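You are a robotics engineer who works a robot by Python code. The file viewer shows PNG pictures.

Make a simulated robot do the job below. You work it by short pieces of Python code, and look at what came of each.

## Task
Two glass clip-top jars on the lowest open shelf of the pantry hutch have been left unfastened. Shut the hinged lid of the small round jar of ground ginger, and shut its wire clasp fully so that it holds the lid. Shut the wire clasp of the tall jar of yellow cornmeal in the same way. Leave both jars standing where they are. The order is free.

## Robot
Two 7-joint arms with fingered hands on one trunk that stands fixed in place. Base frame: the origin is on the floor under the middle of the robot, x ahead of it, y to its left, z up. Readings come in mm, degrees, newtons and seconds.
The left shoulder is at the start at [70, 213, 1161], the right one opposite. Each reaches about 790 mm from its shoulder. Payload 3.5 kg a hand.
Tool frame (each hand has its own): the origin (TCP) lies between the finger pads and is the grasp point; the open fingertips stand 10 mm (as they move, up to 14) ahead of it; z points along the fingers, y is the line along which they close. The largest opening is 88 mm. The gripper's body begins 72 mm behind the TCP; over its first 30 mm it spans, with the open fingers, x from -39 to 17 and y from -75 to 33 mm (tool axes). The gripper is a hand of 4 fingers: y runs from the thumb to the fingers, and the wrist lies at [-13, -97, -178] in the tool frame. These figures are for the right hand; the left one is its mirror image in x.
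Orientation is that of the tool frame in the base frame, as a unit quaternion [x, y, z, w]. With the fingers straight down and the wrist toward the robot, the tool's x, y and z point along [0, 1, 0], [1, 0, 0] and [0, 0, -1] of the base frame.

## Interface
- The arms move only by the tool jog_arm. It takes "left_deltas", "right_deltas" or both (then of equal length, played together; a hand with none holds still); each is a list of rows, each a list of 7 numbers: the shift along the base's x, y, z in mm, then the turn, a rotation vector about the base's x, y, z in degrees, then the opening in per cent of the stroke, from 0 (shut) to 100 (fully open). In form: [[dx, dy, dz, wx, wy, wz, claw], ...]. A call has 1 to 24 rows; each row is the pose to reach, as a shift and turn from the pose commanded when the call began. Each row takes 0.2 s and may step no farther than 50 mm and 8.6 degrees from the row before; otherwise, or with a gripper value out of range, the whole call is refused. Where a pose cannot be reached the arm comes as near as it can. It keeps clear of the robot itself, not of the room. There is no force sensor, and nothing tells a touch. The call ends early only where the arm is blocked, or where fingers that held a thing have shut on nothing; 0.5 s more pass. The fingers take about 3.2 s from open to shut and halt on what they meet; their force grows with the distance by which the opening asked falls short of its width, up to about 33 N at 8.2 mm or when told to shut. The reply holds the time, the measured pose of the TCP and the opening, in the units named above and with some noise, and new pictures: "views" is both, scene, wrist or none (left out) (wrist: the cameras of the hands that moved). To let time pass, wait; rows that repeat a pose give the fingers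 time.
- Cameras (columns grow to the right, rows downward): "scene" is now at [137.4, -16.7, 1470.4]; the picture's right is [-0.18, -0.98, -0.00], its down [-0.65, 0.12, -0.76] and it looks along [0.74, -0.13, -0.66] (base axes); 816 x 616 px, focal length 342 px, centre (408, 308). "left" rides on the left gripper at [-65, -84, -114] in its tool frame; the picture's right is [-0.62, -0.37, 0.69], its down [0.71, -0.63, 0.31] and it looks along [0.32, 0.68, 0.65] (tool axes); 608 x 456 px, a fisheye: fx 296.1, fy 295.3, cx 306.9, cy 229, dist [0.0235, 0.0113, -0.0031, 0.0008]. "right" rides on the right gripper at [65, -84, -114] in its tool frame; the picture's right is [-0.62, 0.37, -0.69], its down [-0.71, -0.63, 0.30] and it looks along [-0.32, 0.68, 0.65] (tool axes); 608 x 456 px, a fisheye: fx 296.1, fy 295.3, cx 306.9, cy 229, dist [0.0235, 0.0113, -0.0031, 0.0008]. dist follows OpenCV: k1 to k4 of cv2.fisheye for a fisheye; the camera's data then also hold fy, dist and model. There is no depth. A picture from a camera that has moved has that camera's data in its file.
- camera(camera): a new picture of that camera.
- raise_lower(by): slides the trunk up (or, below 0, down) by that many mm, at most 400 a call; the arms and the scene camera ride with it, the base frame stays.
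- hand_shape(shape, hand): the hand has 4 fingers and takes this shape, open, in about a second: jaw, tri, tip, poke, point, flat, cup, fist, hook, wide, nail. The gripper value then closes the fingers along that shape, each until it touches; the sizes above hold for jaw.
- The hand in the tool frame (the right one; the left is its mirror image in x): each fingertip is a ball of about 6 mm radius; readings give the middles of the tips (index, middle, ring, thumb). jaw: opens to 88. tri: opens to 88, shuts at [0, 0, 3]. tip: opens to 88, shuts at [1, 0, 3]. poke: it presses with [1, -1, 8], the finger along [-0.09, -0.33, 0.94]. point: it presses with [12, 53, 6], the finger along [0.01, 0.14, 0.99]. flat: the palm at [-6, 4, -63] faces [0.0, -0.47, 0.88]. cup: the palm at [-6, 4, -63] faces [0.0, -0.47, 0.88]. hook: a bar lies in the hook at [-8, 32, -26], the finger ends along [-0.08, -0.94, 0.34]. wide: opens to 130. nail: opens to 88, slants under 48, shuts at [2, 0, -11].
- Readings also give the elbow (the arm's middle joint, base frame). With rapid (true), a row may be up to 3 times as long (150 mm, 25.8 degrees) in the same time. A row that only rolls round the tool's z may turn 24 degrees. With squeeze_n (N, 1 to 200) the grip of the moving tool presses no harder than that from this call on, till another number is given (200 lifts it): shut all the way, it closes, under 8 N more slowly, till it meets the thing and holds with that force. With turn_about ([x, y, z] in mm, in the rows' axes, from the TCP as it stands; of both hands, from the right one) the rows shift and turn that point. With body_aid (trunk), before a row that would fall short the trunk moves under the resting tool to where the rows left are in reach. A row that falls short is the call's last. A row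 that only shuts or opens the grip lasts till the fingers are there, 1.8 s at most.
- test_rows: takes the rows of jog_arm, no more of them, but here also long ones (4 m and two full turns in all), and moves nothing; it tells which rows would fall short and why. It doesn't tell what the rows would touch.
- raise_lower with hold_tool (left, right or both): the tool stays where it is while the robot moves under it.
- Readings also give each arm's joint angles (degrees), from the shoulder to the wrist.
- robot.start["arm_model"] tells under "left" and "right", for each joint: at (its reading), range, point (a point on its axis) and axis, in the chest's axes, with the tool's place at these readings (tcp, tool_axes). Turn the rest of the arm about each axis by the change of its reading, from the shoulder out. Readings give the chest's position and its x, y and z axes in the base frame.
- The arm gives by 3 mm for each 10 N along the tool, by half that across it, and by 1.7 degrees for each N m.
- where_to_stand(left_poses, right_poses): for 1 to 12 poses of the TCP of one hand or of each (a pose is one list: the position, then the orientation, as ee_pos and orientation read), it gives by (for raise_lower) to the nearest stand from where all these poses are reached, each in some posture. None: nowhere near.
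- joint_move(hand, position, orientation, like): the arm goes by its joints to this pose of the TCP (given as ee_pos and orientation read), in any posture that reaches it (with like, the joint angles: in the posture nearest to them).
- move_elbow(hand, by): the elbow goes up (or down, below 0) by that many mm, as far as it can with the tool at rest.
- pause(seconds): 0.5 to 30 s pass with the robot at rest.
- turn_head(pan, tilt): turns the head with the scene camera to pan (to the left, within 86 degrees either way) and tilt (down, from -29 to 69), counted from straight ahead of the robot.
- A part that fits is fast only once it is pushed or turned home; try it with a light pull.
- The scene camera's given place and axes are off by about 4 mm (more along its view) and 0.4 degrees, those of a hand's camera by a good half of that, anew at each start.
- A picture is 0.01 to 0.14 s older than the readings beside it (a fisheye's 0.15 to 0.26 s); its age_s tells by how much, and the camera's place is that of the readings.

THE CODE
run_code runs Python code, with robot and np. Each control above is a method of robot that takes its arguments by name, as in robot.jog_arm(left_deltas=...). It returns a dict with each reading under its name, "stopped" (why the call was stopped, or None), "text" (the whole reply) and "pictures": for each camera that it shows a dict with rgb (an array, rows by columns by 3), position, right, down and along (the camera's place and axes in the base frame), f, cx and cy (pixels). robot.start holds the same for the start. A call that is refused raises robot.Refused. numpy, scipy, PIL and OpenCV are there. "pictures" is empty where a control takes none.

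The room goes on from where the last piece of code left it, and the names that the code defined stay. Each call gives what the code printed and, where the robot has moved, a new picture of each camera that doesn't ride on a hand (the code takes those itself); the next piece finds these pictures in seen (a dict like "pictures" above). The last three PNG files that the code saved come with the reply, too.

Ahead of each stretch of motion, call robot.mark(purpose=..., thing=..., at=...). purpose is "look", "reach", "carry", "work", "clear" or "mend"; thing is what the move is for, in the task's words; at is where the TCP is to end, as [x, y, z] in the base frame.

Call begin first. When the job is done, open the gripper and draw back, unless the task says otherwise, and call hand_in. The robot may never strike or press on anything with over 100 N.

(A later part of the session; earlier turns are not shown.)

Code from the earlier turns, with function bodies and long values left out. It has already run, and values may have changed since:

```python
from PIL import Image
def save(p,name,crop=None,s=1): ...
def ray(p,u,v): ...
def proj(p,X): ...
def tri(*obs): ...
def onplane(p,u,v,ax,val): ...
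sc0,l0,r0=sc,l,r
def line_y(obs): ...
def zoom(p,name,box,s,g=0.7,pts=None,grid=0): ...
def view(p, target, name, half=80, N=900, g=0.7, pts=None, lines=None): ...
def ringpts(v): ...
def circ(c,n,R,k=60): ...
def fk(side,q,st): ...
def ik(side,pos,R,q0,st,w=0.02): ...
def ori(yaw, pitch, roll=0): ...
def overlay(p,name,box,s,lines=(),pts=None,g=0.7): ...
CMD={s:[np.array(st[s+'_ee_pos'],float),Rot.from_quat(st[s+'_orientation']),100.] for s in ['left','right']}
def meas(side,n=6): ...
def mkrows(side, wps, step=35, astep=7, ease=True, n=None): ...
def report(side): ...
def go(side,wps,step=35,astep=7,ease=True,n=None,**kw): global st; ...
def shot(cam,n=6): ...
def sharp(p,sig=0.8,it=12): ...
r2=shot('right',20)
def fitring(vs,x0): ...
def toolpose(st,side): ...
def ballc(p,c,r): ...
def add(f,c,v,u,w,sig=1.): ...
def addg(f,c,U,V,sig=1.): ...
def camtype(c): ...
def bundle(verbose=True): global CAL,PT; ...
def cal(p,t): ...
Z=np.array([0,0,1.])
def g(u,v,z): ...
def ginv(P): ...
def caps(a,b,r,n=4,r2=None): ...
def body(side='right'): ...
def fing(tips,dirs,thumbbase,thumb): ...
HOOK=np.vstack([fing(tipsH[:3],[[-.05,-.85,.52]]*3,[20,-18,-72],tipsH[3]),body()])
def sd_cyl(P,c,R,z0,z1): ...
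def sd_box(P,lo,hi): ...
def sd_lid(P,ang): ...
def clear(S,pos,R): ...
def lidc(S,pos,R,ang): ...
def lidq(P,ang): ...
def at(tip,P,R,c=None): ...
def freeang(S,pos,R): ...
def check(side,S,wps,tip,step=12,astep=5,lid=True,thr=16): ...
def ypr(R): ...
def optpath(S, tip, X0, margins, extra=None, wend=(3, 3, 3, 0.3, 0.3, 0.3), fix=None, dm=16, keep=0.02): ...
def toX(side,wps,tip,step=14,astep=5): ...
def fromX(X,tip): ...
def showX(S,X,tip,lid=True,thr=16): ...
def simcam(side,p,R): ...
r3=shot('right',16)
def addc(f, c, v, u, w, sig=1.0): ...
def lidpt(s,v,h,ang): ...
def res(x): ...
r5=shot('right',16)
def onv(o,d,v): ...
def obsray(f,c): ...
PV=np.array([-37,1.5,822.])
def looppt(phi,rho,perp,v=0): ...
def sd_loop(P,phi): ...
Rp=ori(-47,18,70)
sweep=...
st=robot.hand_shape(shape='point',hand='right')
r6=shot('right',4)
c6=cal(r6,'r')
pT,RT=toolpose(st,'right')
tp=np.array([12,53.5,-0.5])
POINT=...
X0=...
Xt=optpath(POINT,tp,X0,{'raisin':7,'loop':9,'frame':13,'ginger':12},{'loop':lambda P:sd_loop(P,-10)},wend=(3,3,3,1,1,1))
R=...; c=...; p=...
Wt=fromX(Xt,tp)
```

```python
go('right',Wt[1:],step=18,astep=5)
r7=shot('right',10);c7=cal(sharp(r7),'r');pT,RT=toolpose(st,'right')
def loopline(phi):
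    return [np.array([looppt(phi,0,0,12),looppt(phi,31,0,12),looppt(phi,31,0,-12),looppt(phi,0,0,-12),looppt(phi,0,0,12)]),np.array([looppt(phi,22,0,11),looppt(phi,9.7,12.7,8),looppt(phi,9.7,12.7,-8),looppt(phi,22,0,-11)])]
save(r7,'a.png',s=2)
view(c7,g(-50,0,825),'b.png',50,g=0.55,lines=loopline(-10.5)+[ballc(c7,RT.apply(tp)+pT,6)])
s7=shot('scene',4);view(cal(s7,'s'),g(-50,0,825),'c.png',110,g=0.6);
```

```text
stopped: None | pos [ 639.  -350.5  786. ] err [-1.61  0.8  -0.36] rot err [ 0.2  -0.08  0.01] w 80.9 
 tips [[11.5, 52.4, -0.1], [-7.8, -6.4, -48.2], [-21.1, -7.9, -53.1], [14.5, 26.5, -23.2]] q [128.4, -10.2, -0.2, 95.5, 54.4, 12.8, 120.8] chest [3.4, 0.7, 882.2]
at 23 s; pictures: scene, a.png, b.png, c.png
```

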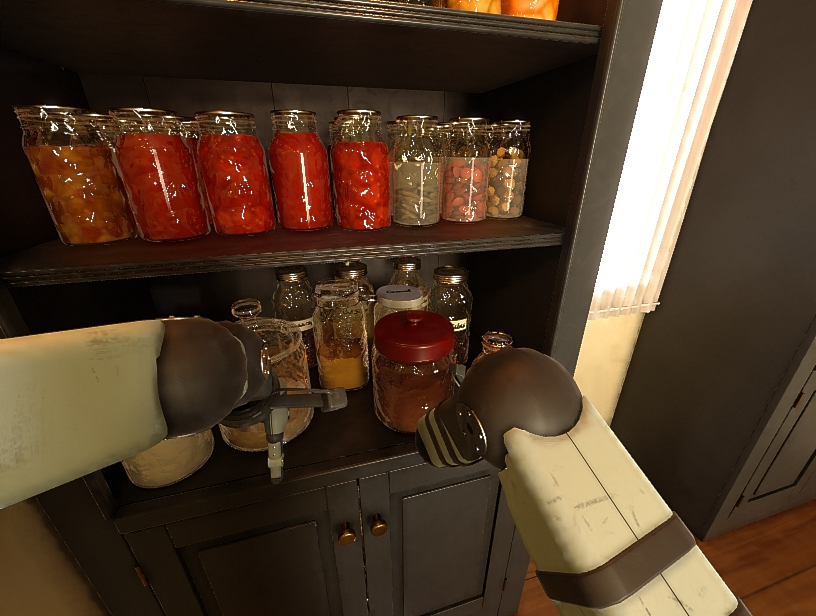

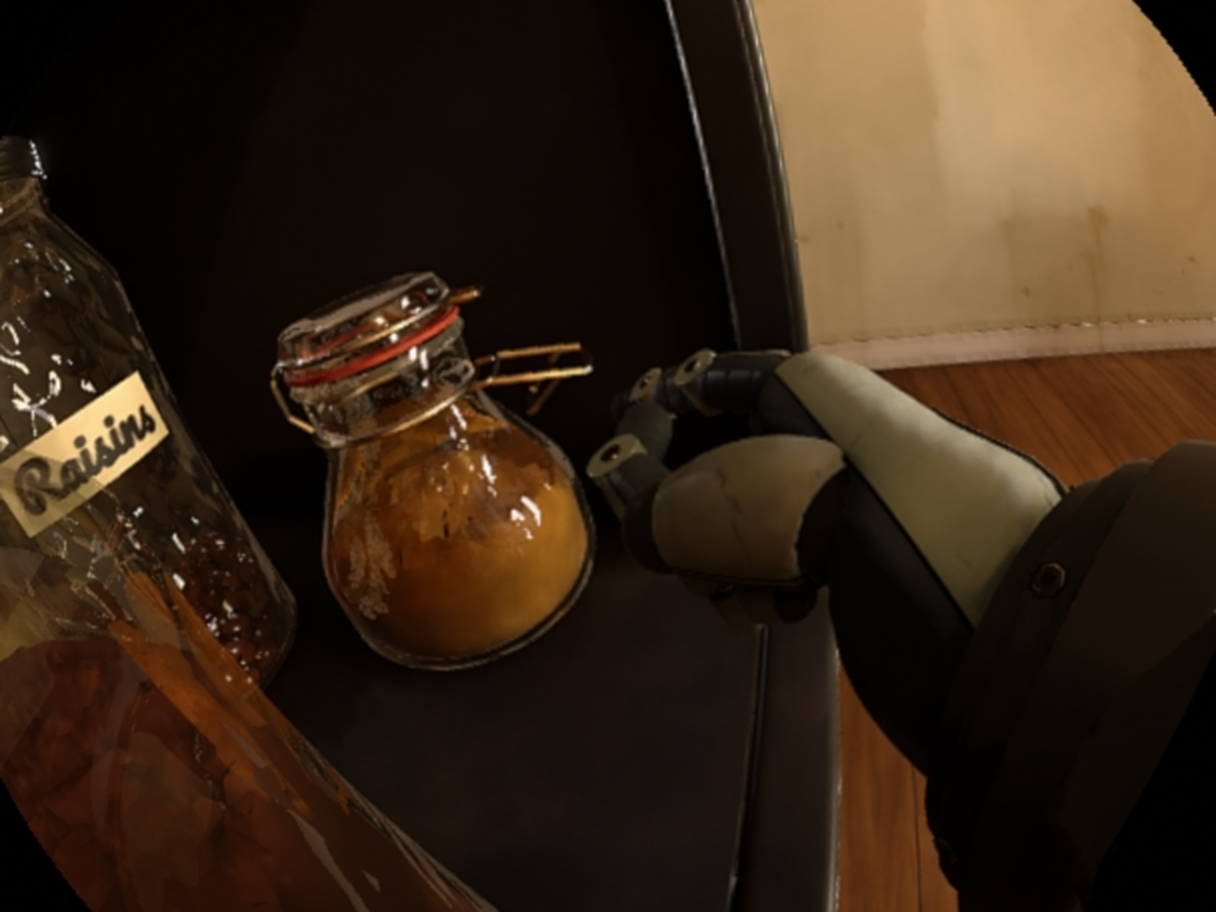

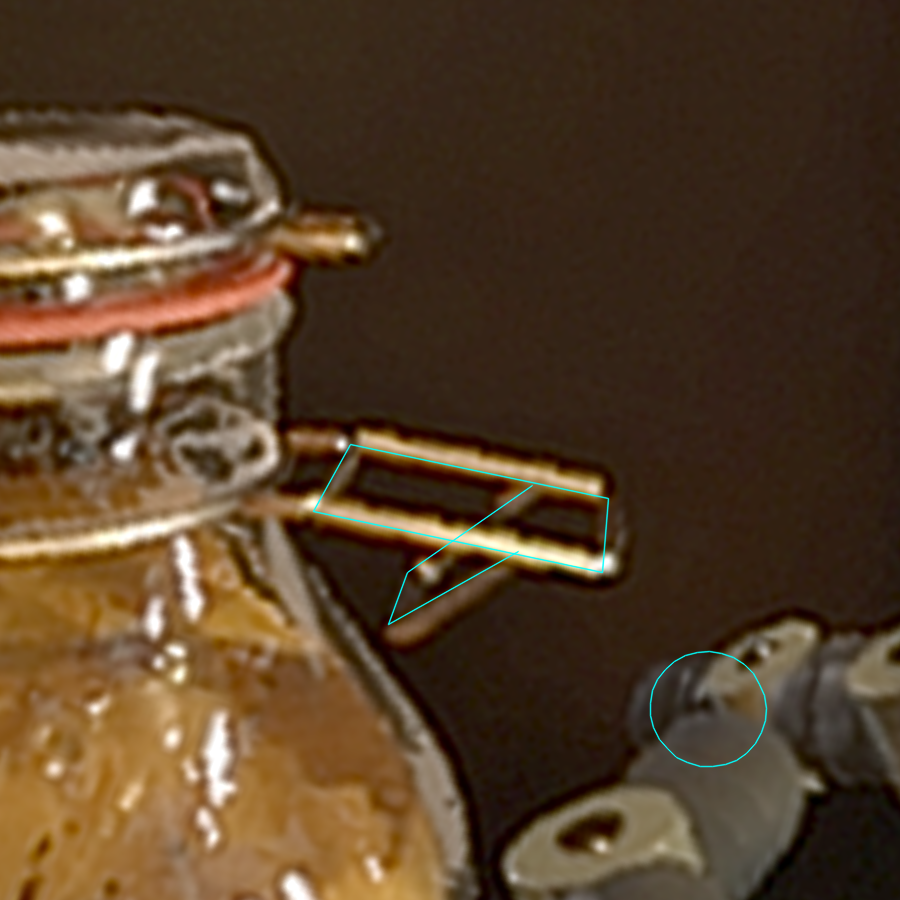

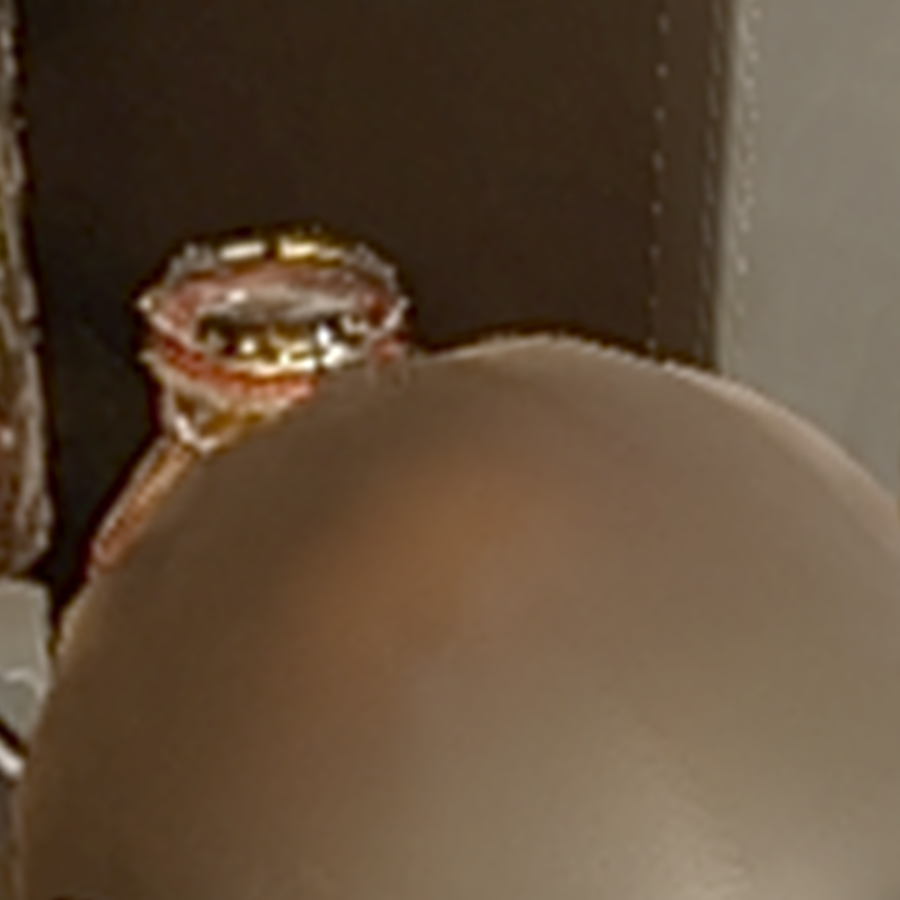

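```python
def ontool(p,u,v,x,pT,RT):
    o,d=ray(p,u,v);o=RT.inv().apply(o-pT);d=RT.inv().apply(d);return o+d*(x-o[0])/d[0]
print('thumb IP',ontool(c7,612/2,456/2,21,pT,RT),'thumb MP',ontool(c7,655/2,530/2,14,pT,RT),'base',ontool(c7,790/2,510/2,14,pT,RT))
print('idx DIP',ontool(c7,647/2,385/2,18,pT,RT),'PIP',ontool(c7,693/2,367/2,18,pT,RT),'MCP',ontool(c7,790/2,380/2,14,pT,RT))
v7=view(c7,g(-50,0,825),None,50)
for n,u,v,vv in [('tongue',365,243,5),('lid top edge',250,135,1.5),('lid wire',283,215,1.5),('pivot near',315,505,13.5),('pivot far',347,440,-10.5),('end near',612,566,13.5),('end far',610,487,-10.5),('tab',392,635,9.5)]: print(n,ginv(onv(*ray(v7,u,v),vv)))
ip=ontool(c7,612/2,456/2,21,pT,RT)-[7,0,0];mp=ontool(c7,655/2,530/2,14,pT,RT)
tp=np.array([11.7,53,0.])
POINT=np.vstack([caps(tp,[12,48,-30],6,5,7.5),caps([12,48,-30],[11,25,-55],7.5,4,8)]+[np.vstack([caps([x*0.8,-7,-50],[x*.9,-10,-35],6,3,7),caps([x*.9,-10,-35],[x,8,-22],7,3,8),caps([x,8,-22],[x,25,-55],8,4)]) for x in (-9,-27)]+[caps([15,27,-23],ip,6,3,8),caps(ip,mp,8,3,10),caps(mp,[12,-18,-70],10,5,13),body()])
arc=[(-22,31,-51,15),(-10,30,-50,15),(10,30,-50,15),(30,30,-49,15),(50,30.5,-48,15),(70,31.5,-46,15),(85,33,-45,15),(100,34,-44,15)]
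for phi,rho,yaw,pit in arc:
    p,R,_=at(tp,looppt(phi,rho,7,1),ori(yaw,pit,70));d=sd_loop(R.apply(POINT[:,:3])+p,max(phi,-10))-POINT[:,3]
    print(phi,{k:v for k,v in clear(POINT[2:],p,R).items() if v<22},d[:3].round(1),d[3:].min().round(1))
```

```text
thumb IP [ 21.     5.2  -23.87] thumb MP [ 14.   -18.33 -42.07] base [ 14.   -24.11 -72.96]
idx DIP [ 18.    47.16 -13.74] PIP [ 18.    42.81 -32.96] MCP [ 14.    18.78 -65.51]
tongue [-41.57   5.   849.  ]
lid top edge [-28.88   1.5  859.64]
lid wire [-32.19   1.5  851.19]
pivot near [-37.2   13.5  822.68]
pivot far [-36.65 -10.5  822.55]
end near [-68.44  13.5  817.13]
end far [-67.67 -10.5  817.83]
tab [-44.65   9.5  806.56]
-22 {'red': 13.8, 'frame': 19.9} [6.3 2.2 0.7] 3.5
-10 {'red': 21.4, 'frame': 17.3} [ 0.  -3.   0.4] 5.3
10 {'frame': 15.1} [-0.  -1.   2.6] 7.8
30 {'frame': 15.6} [0.  0.9 5. ] 10.2
50 {'frame': 19.1} [0.  2.8 7.6] 12.9
70 {} [-0.   4.6 10. ] 15.7
85 {'ginger': 20.3} [ 0.1  5.7 11.6] 17.5
100 {'red': 18.6, 'ginger': 12.2} [ 0.3  6.3 12.3] 18.3
at 23 s; pictures: none, as the robot has not moved
```

```python
PV=np.array([-37,1.5,822.5])
def arcpose(phi,rho,yaw,pit=15): return at(tp,looppt(phi,rho,7,1),ori(yaw,pit,70))
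wl=[at(tp,g(-67,5,802),ori(-51,15,70))]+[arcpose(*a) for a in [(-12,30,-50),(10,30,-50),(30,30,-49),(50,30.5,-48),(70,31.5,-46)]]
robot.mark(purpose='work',thing='wire clasp of the ginger jar',at=arcpose(100,34,-44)[0].round().tolist())
go('right',wl,step=6,astep=3)
def lookg(phi,name='a.png',half=45):
    r=shot('right',8);c=cal(sharp(r),'r');pT,RT=toolpose(st,'right');t=RT.apply(tp)+pT
    print('tip',ginv(t))
    a=view(c,g(-38,0,838),None,half,N=750,g=0.55)
    view(c,g(-38,0,838),'t.png',half,N=750,g=0.55,lines=loopline(phi)+[ballc(c,t,6),circ(g(-1.5,1.5,851),Z,30.5),circ(g(-1.5,1.5,822.5),Z,29)],pts=[g(-41.5,5,849)])
    b=np.array(Image.open('t.png'));import os;os.remove('t.png')
    Image.fromarray(np.hstack([a['rgb'],b])).save(name);return r,c,a
r8,c8,v8=lookg(70);save(r8,'b.png',s=2)
```

```text
stopped: None | pos [ 661.8 -355.3  832. ] err [ 0.47 -0.69 -1.43] rot err [-0.04  0.28 -0.  ] w 80.9 
 tips [[11.4, 53.3, 0.7], [-7.8, -6.4, -48.2], [-21.1, -7.9, -53.1], [14.5, 26.5, -23.2]] q [134.8, -7.4, -2.2, 94.5, 46.3, 14.8, 110.7] chest [3.3, 0.6, 882.2]
tip [-54.08   1.67 848.3 ]
at 26 s; pictures: scene, a.png, b.png
```

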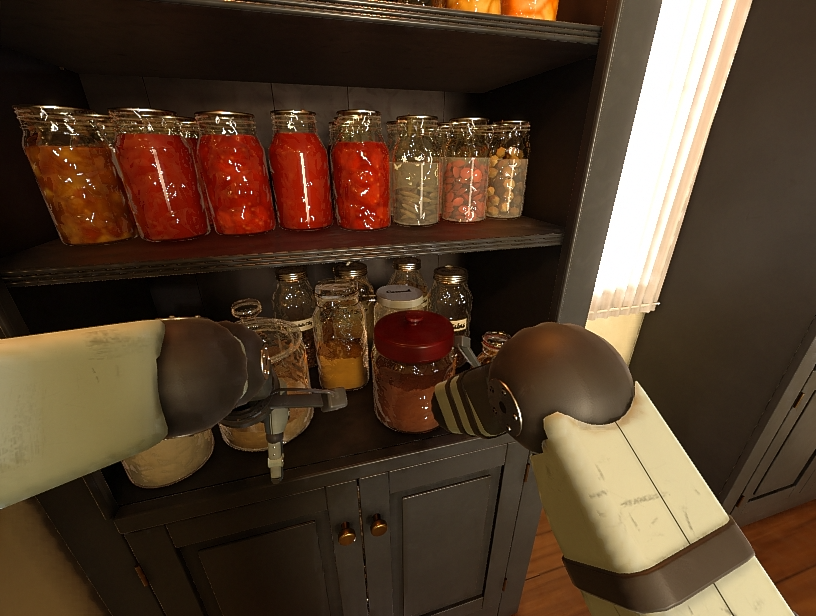

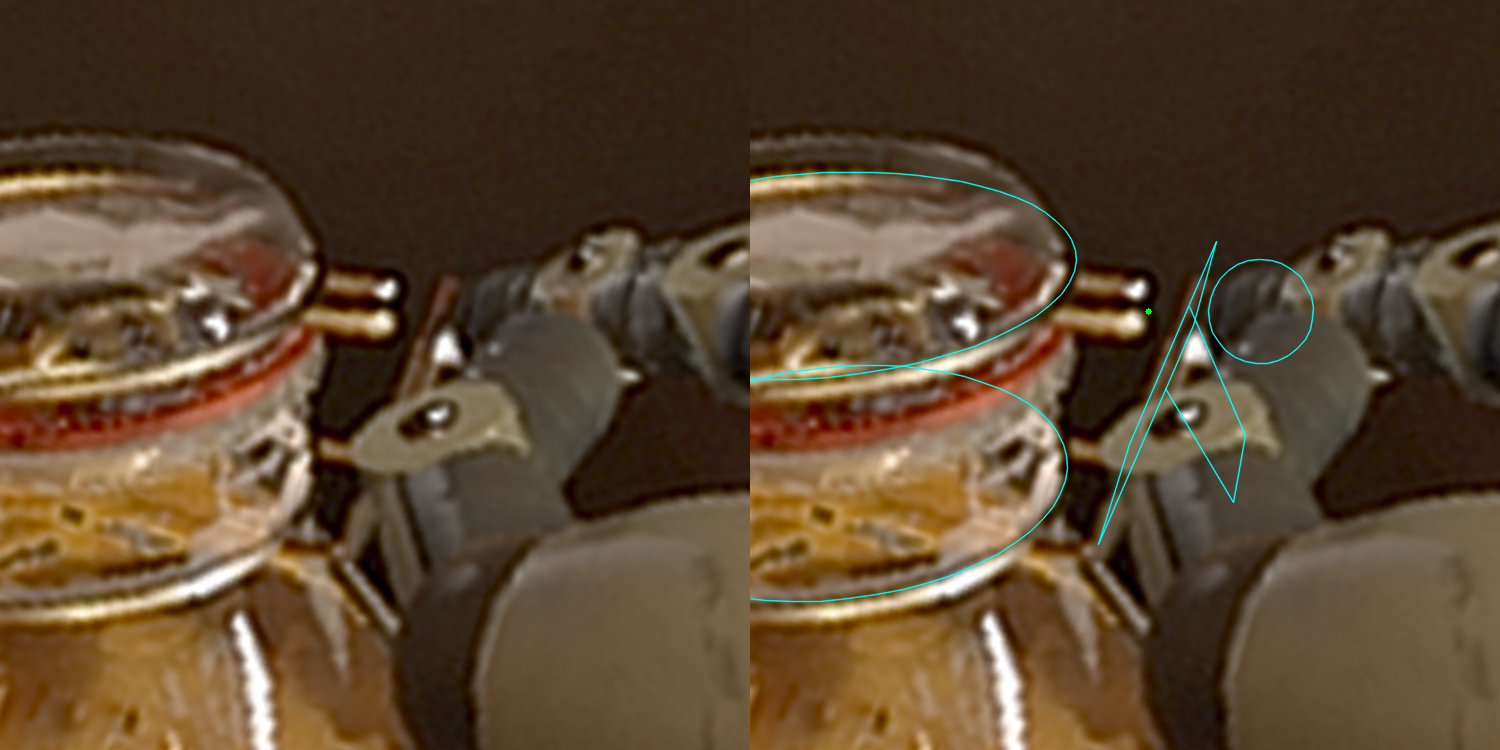

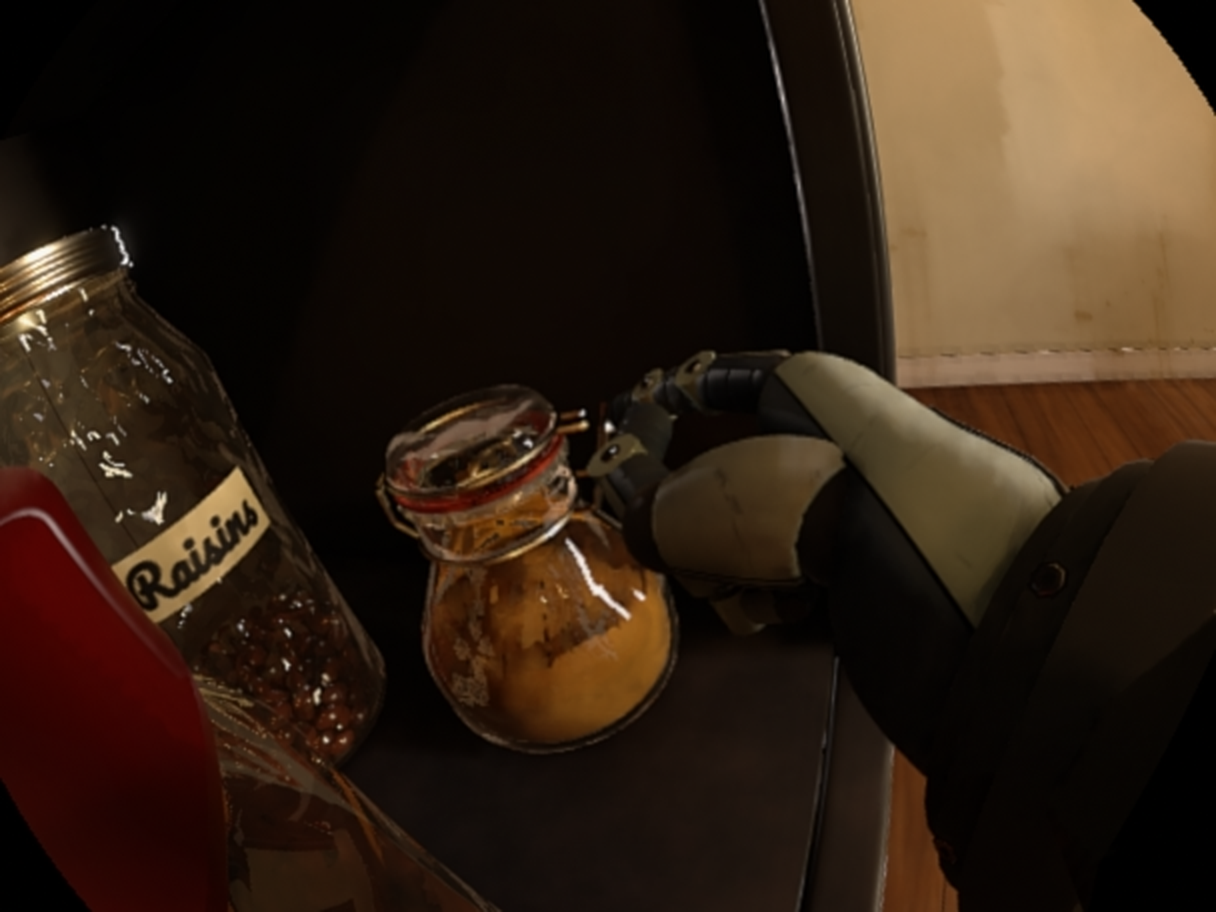

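```python
r8=shot('right',30);c8=cal(sharp(r8,0.8,6),'r')
v8=view(c8,g(-42,0,840),'a.png',26,N=1000,g=0.4)
```

```text
at 26 s; pictures: a.png
```

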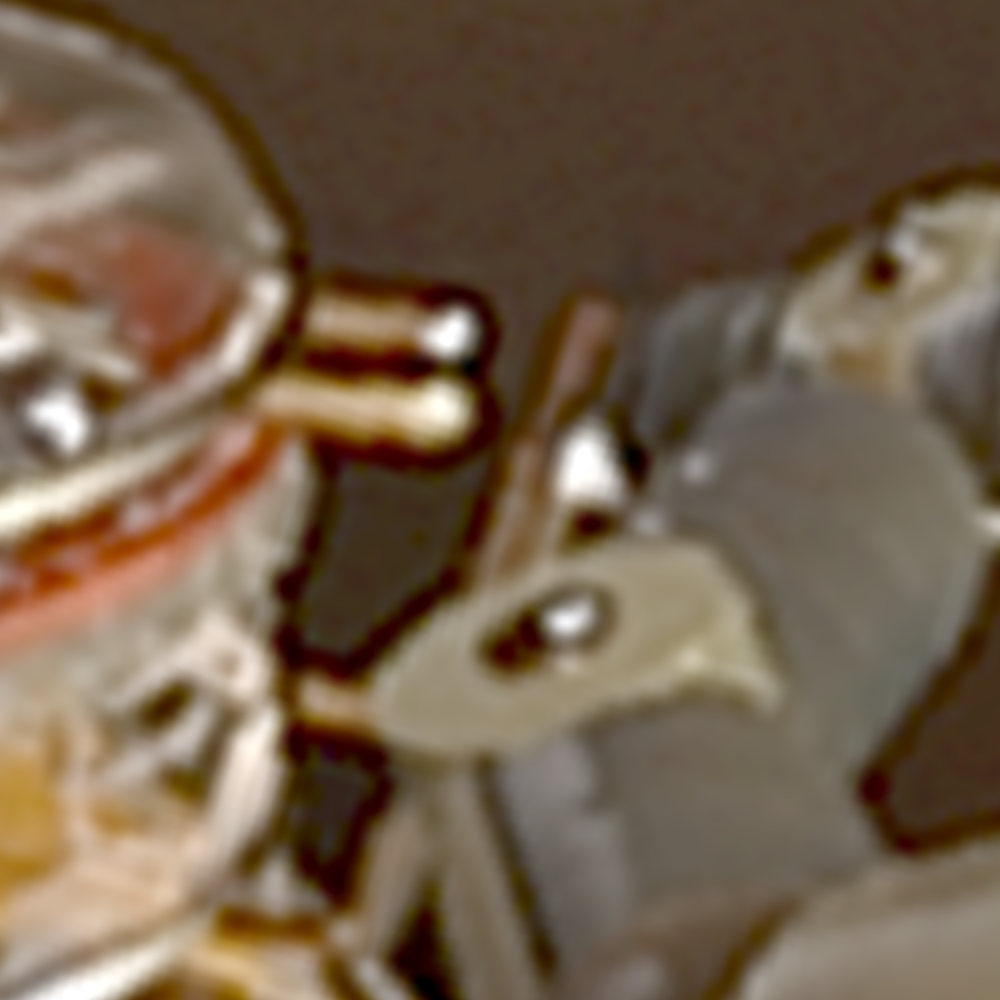

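```python
Rg=ori(-45,15,70)
go('right',[at(tp,g(-48.5,2.5,854.5),Rg),at(tp,g(-42.5,2.5,857),Rg)],step=3.5,astep=3)
r9,c9,v9=lookg(92)
v9z=view(cal(sharp(shot('right',20),0.8,6),'r'),g(-42,0,840),'b.png',26,N=1000,g=0.4)
```

```text
stopped: None | pos [ 670.  -350.3  840.1] err [-1.52  0.15 -0.63] rot err [-0.17 -0.1  -0.38] w 0.2 
 tips [[12.6, 52.8, -0.5], [-7.8, -6.4, -48.2], [-21.1, -7.9, -53.1], [14.5, 26.5, -23.2]] q [134.5, -7.4, -2.2, 92.2, 45.5, 14.0, 109.1] chest [3.2, 0.6, 882.2]
tip [-44.2    3.34 856.53]
at 27 s; pictures: scene, a.png, b.png
```

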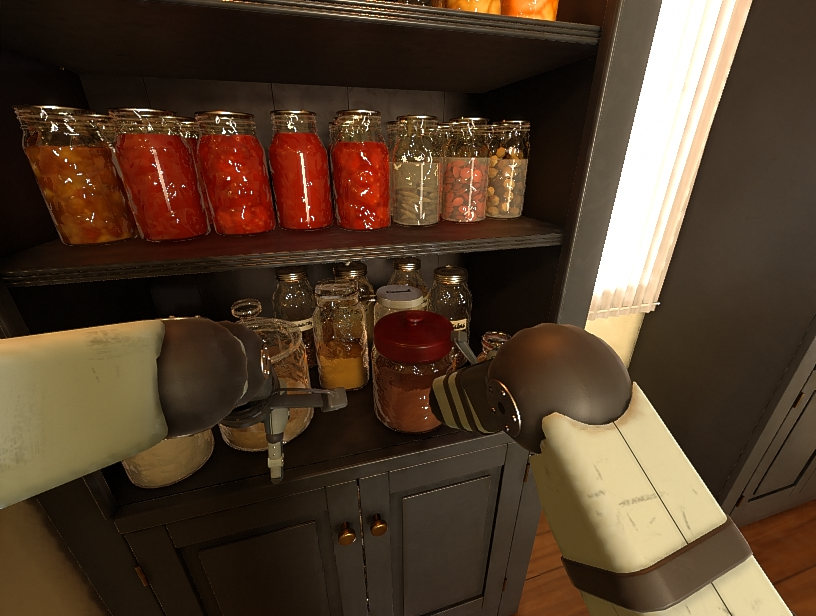

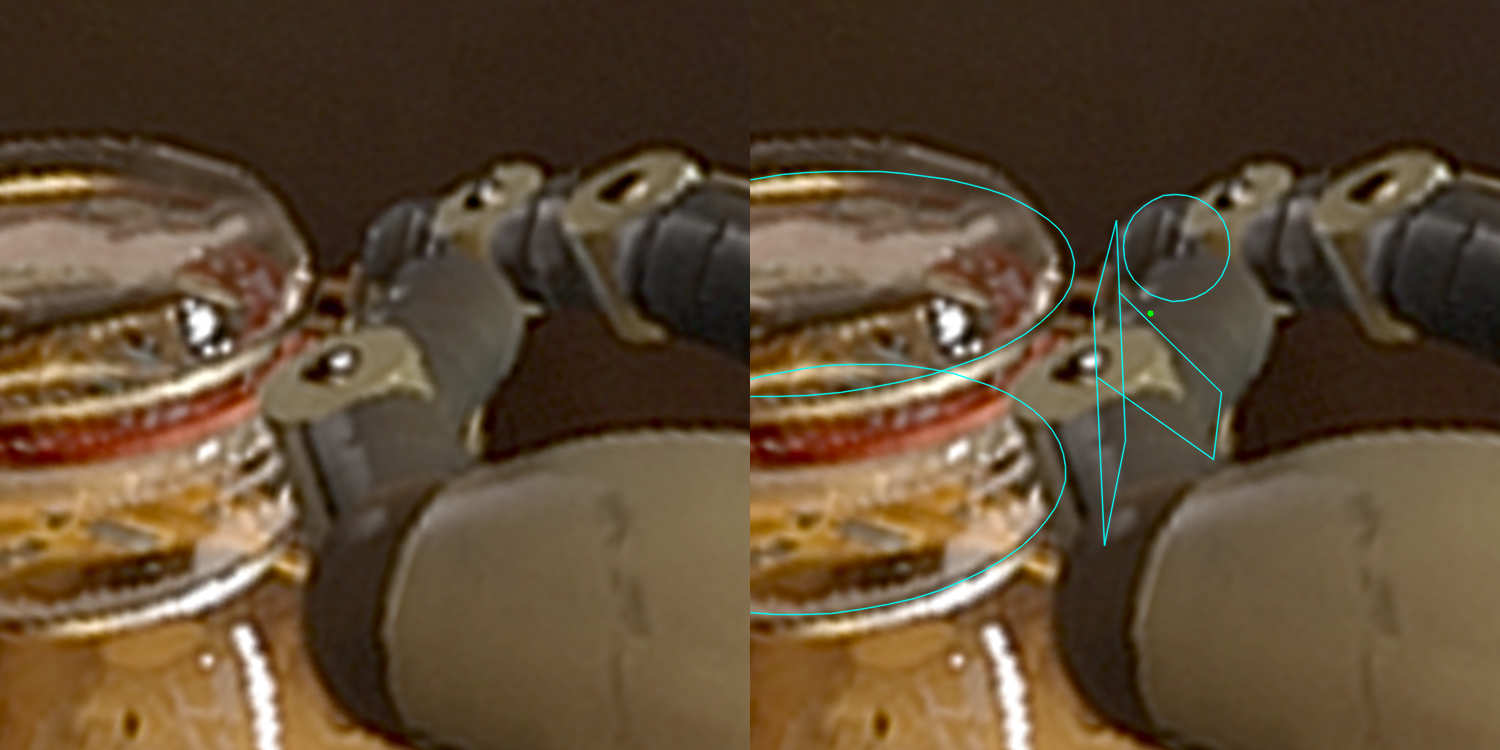

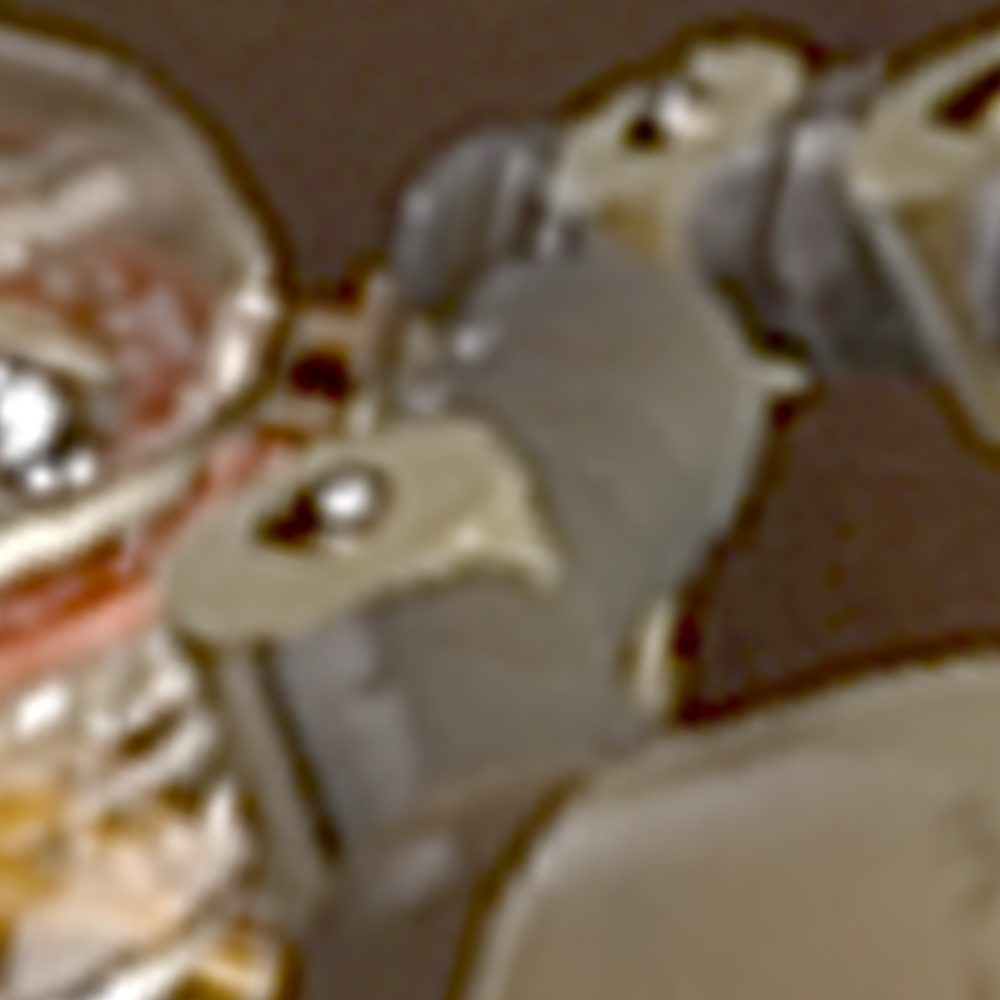

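```python
s9=shot('scene',8);r9=shot('right',16)
go('right',[at(tp,g(-39.5,2.5,856.5),Rg)],step=2,astep=3)
r10,c10,v10=lookg(98)
r10=shot('right',16);s10=shot('scene',8)
v10z=view(cal(sharp(r10,0.8,6),'r'),g(-42,0,840),'b.png',26,N=1000,g=0.4)
a=[overlay(p,None,(170,180,350,330),4,g=0.5) for p in (r9,r10)]
b=[overlay(p,None,(465,320,525,370),12,g=0.6) for p in (s9,s10)]
Image.fromarray(np.vstack([np.hstack(a),np.hstack(b)])).save('c.png')
```

```text
stopped: None | pos [ 672.3 -349.8  839.7] err [-2.03 -0.4  -0.53] rot err [-0.17 -0.1  -0.38] w 0.2 
 tips [[11.5, 53.7, 0.0], [-7.8, -6.4, -48.2], [-21.1, -7.9, -53.1], [14.5, 26.5, -23.2]] q [134.0, -7.6, -2.2, 91.3, 45.7, 13.6, 109.0] chest [3.0, 0.6, 882.2]
tip [-41.87   3.   856.13]
at 28 s; pictures: scene, a.png, b.png, c.png
```

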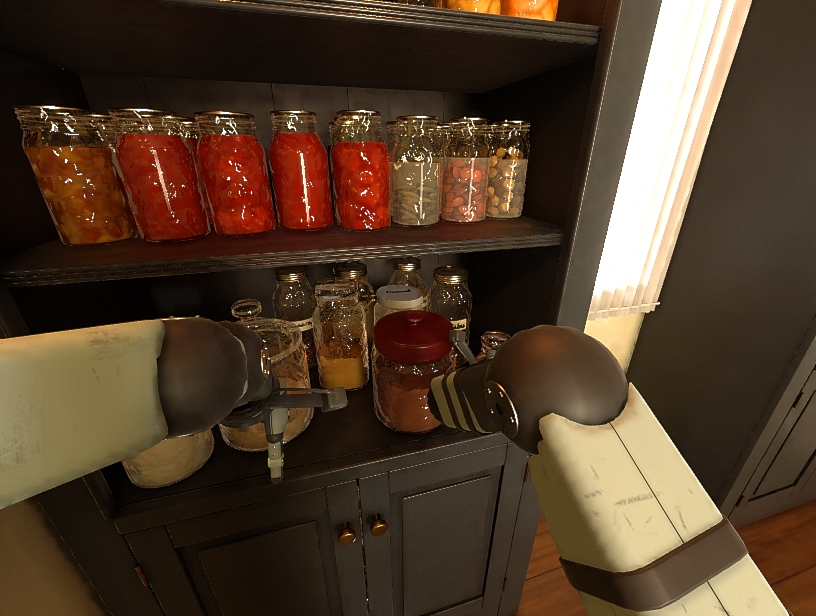

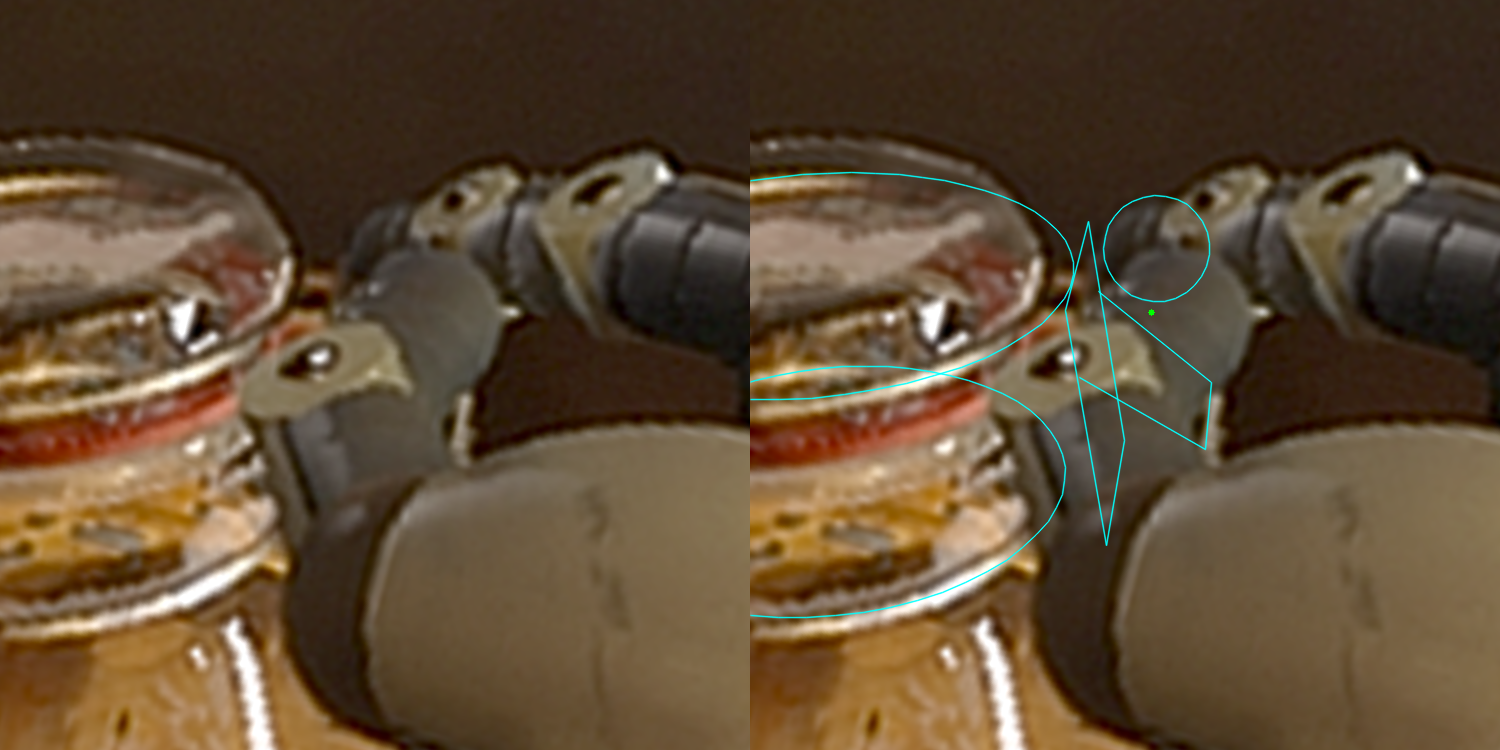

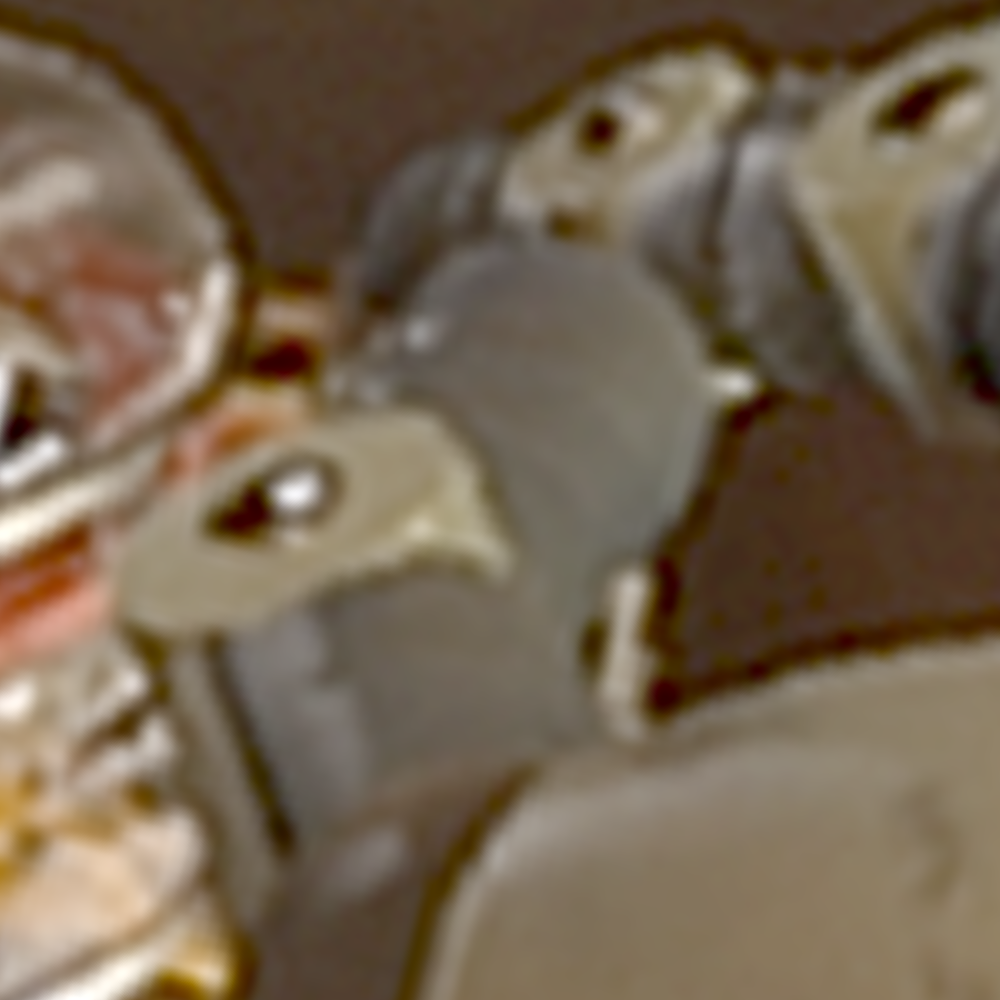

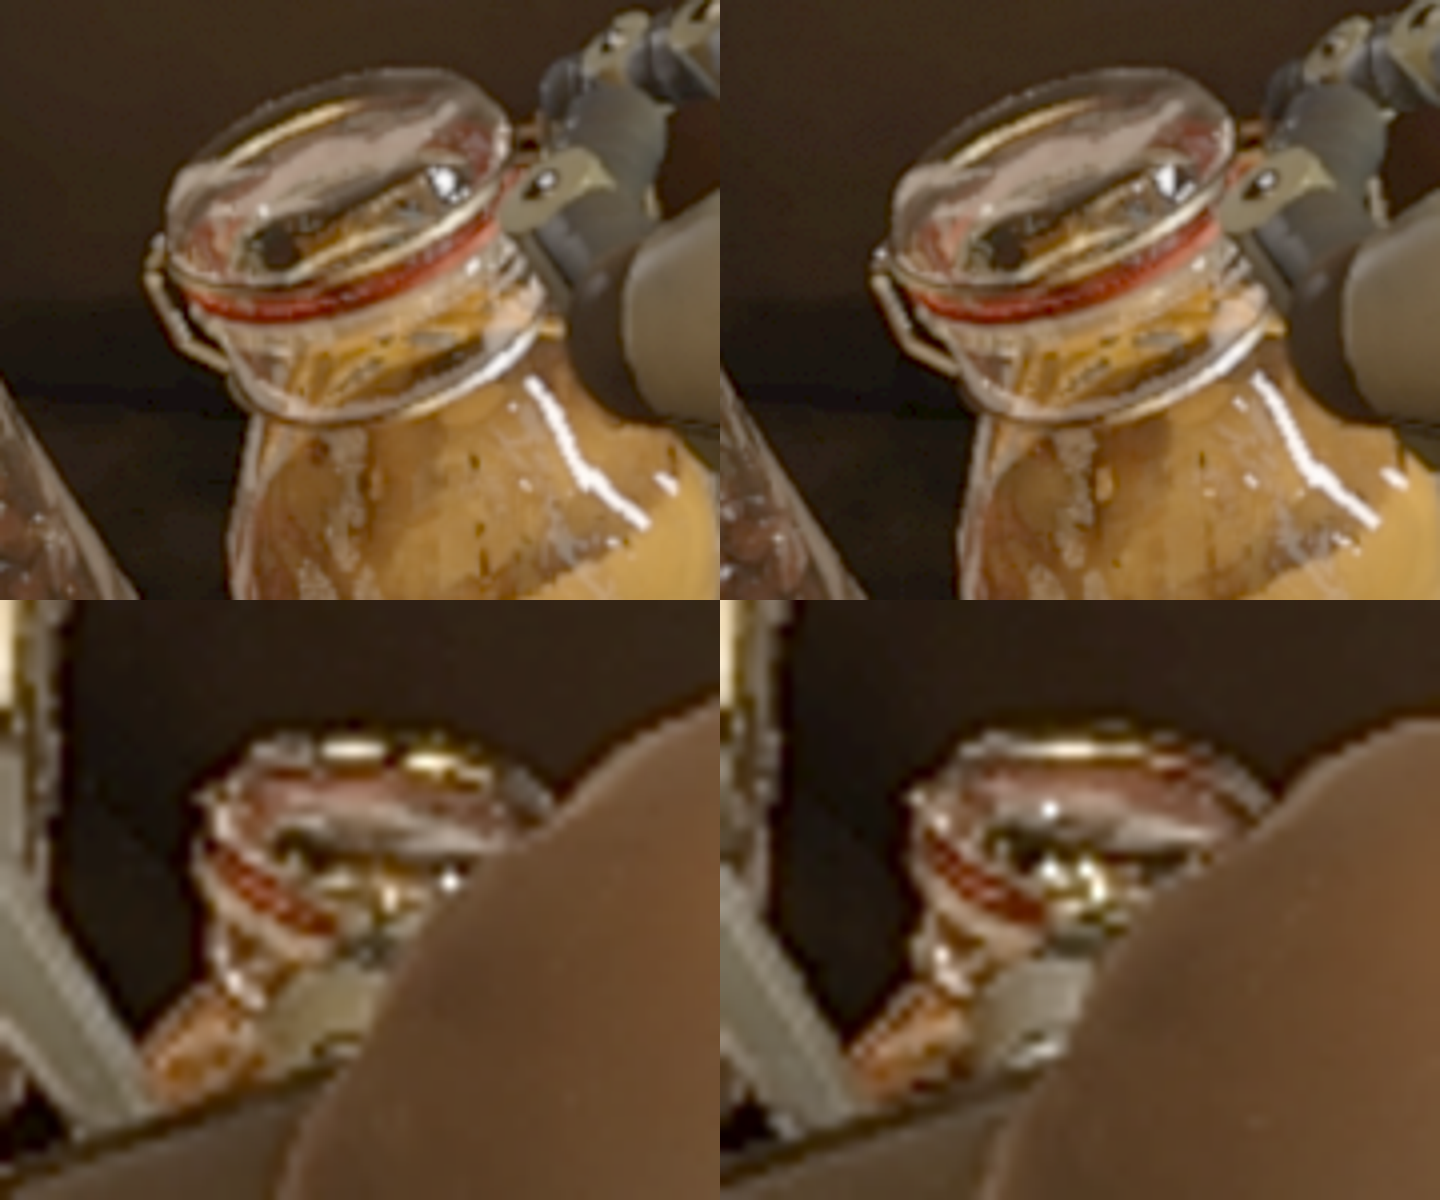

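```python
wb=at(tp,g(-74,14,856),Rg)
print(clear(POINT,wb[0],Rg))
robot.mark(purpose='clear',thing='wire clasp of the ginger jar',at=wb[0].round().tolist())
def gorows(side,poses,**kw):
    global st
    p0,Rz,c0=CMD[side]
    rows=[[float(v) for v in np.r_[p-p0,(R*Rz.inv()).as_rotvec(degrees=True),c0 if c is None else c]] for p,R,c in poses]
    st=robot.jog_arm(**{side+'_deltas':rows},**kw);CMD[side]=[poses[-1][0],poses[-1][1],rows[-1][6]];report(side)
gorows('right',[at(tp,g(u,v,856.5),Rg) for u,v in [(-41.5,2.5),(-45,2.5),(-52,4),(-63,9)]]+[wb])
r11,c11,v11=lookg(90)
r11=shot('right',24);c11=cal(sharp(r11,0.8,8),'r')
v11z=view(c11,g(-40,0,838),'b.png',28,N=1000,g=0.45)
```

```text
{'red': 47.9, 'raisin': 159.4, 'frame': 10.5, 'wall': 41.5, 'upper': 123.1, 'shelf': 84.0, 'oat': 190.9, 'flour': 261.7, 'ginger': 37.3}
stopped: None | pos [ 637.1 -349.7  839.9] err [-0.89  1.07  0.17] rot err [ 0.02 -0.1  -0.25] w 81.0 
 tips [[11.4, 51.3, -0.3], [-7.8, -6.4, -48.2], [-21.1, -7.9, -53.1], [14.5, 26.5, -23.2]] q [138.9, -7.6, -0.9, 102.0, 47.3, 17.7, 113.3] chest [3.2, 0.6, 882.2]
tip [-74.7   15.39 856.16]
at 30 s; pictures: scene, a.png, b.png
```

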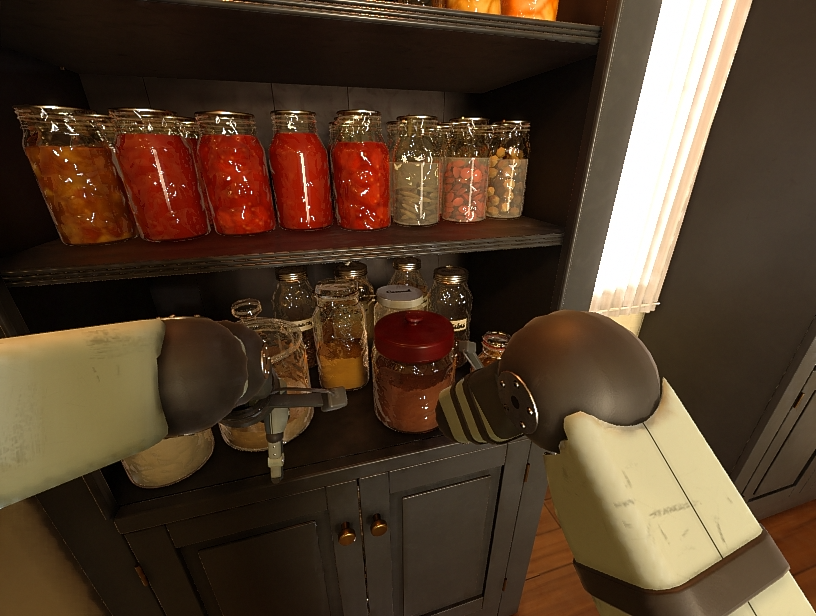

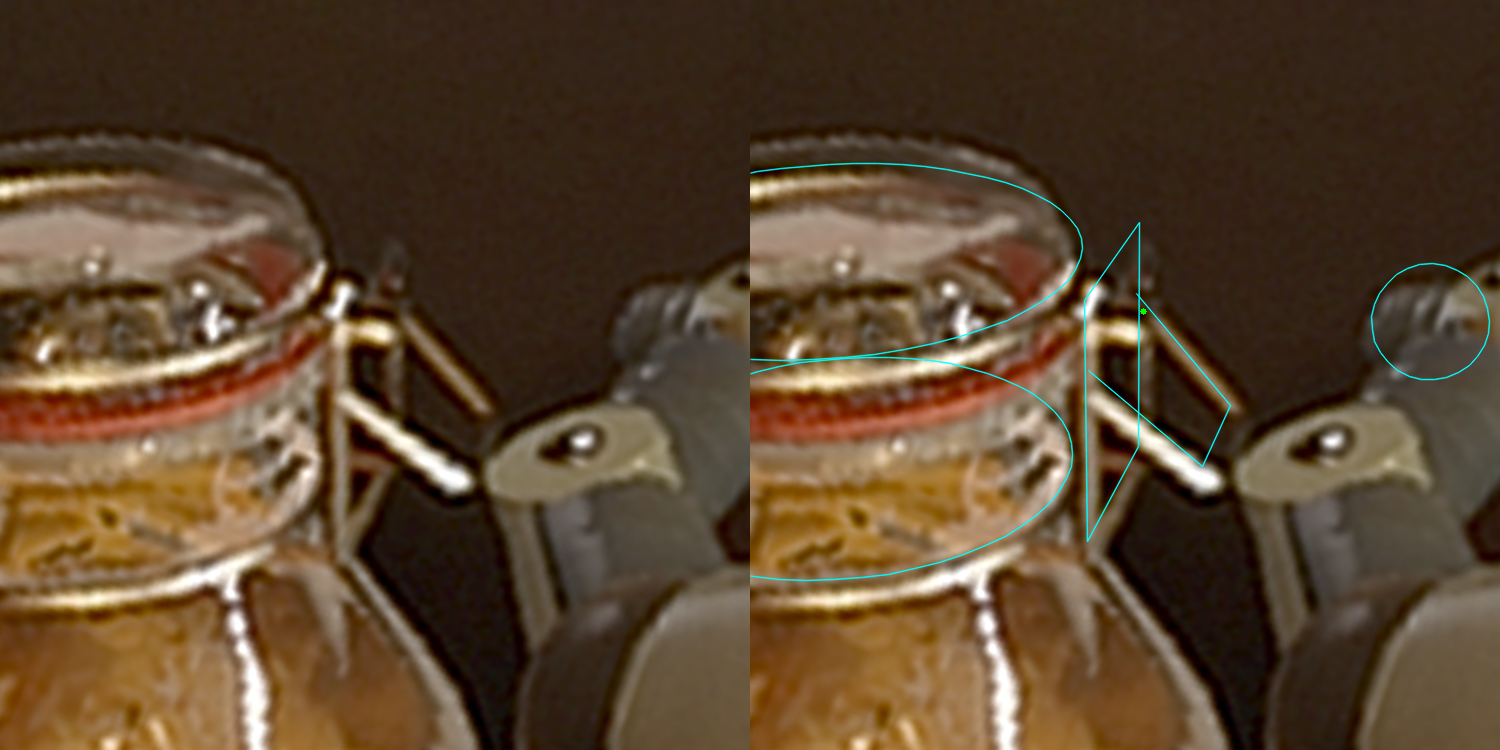

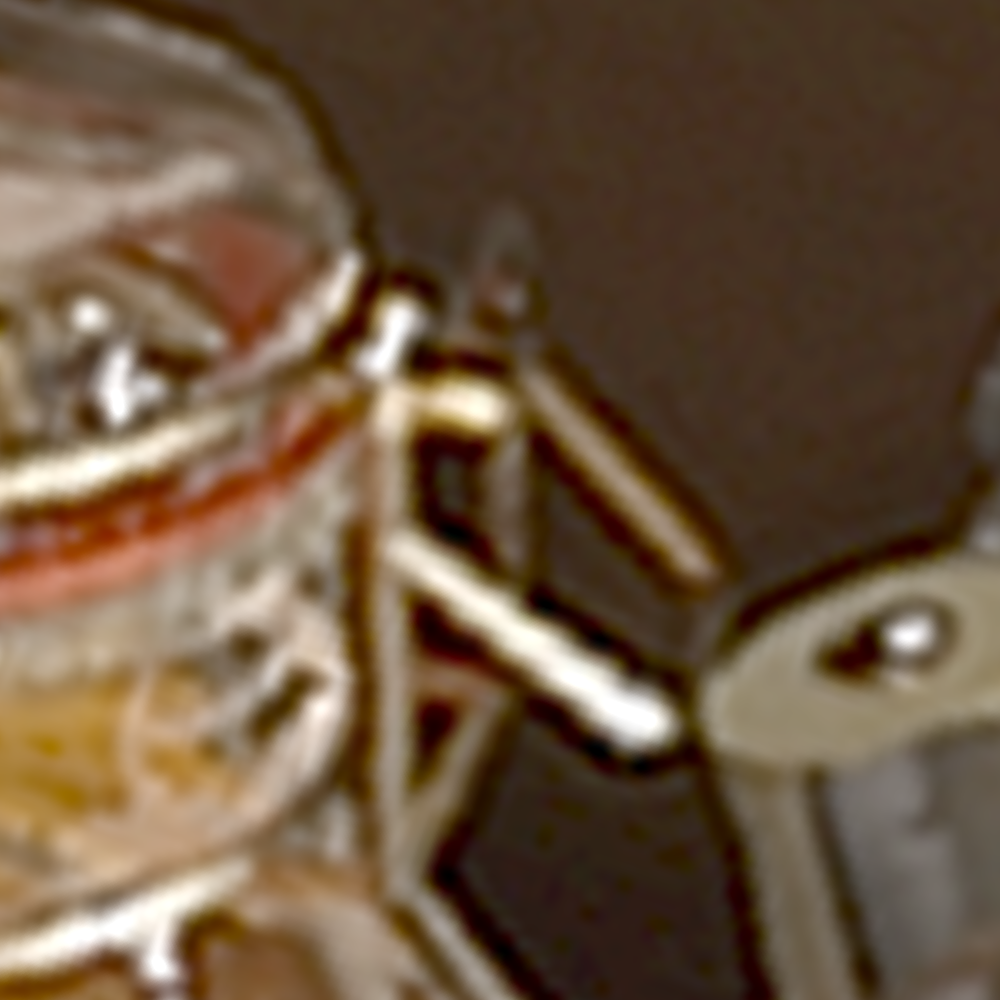

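```python
s11=shot('scene',12);l11=shot('left',12)
CC=[828,-90,925]
VC={}
for n,p,t in [('sc',s11,'s'),('l',l11,'l'),('r0',r0,'r'),('r2',r2,'r')]:
    VC[n]=view(cal(p,t),CC,None,100,N=750,g=0.65)
Image.fromarray(np.hstack([VC['sc']['rgb'],VC['l']['rgb']])).save('a.png')
Image.fromarray(np.hstack([VC['r0']['rgb'],VC['r2']['rgb']])).save('b.png')
Lc=[circ([835,-205,935],Z,52),circ([835,-205,918],Z,52)]
ims=[]
for p,t in [(s11,'s'),(r0,'r'),(r3,'r'),(r5,'r')]:
    view(cal(p,t),[835,-205,925],'c.png',80,N=400,lines=Lc);ims.append(np.array(Image.open('c.png')))
Image.fromarray(np.hstack(ims)).save('c.png')
```

```text
at 30 s; pictures: a.png, b.png, c.png
```

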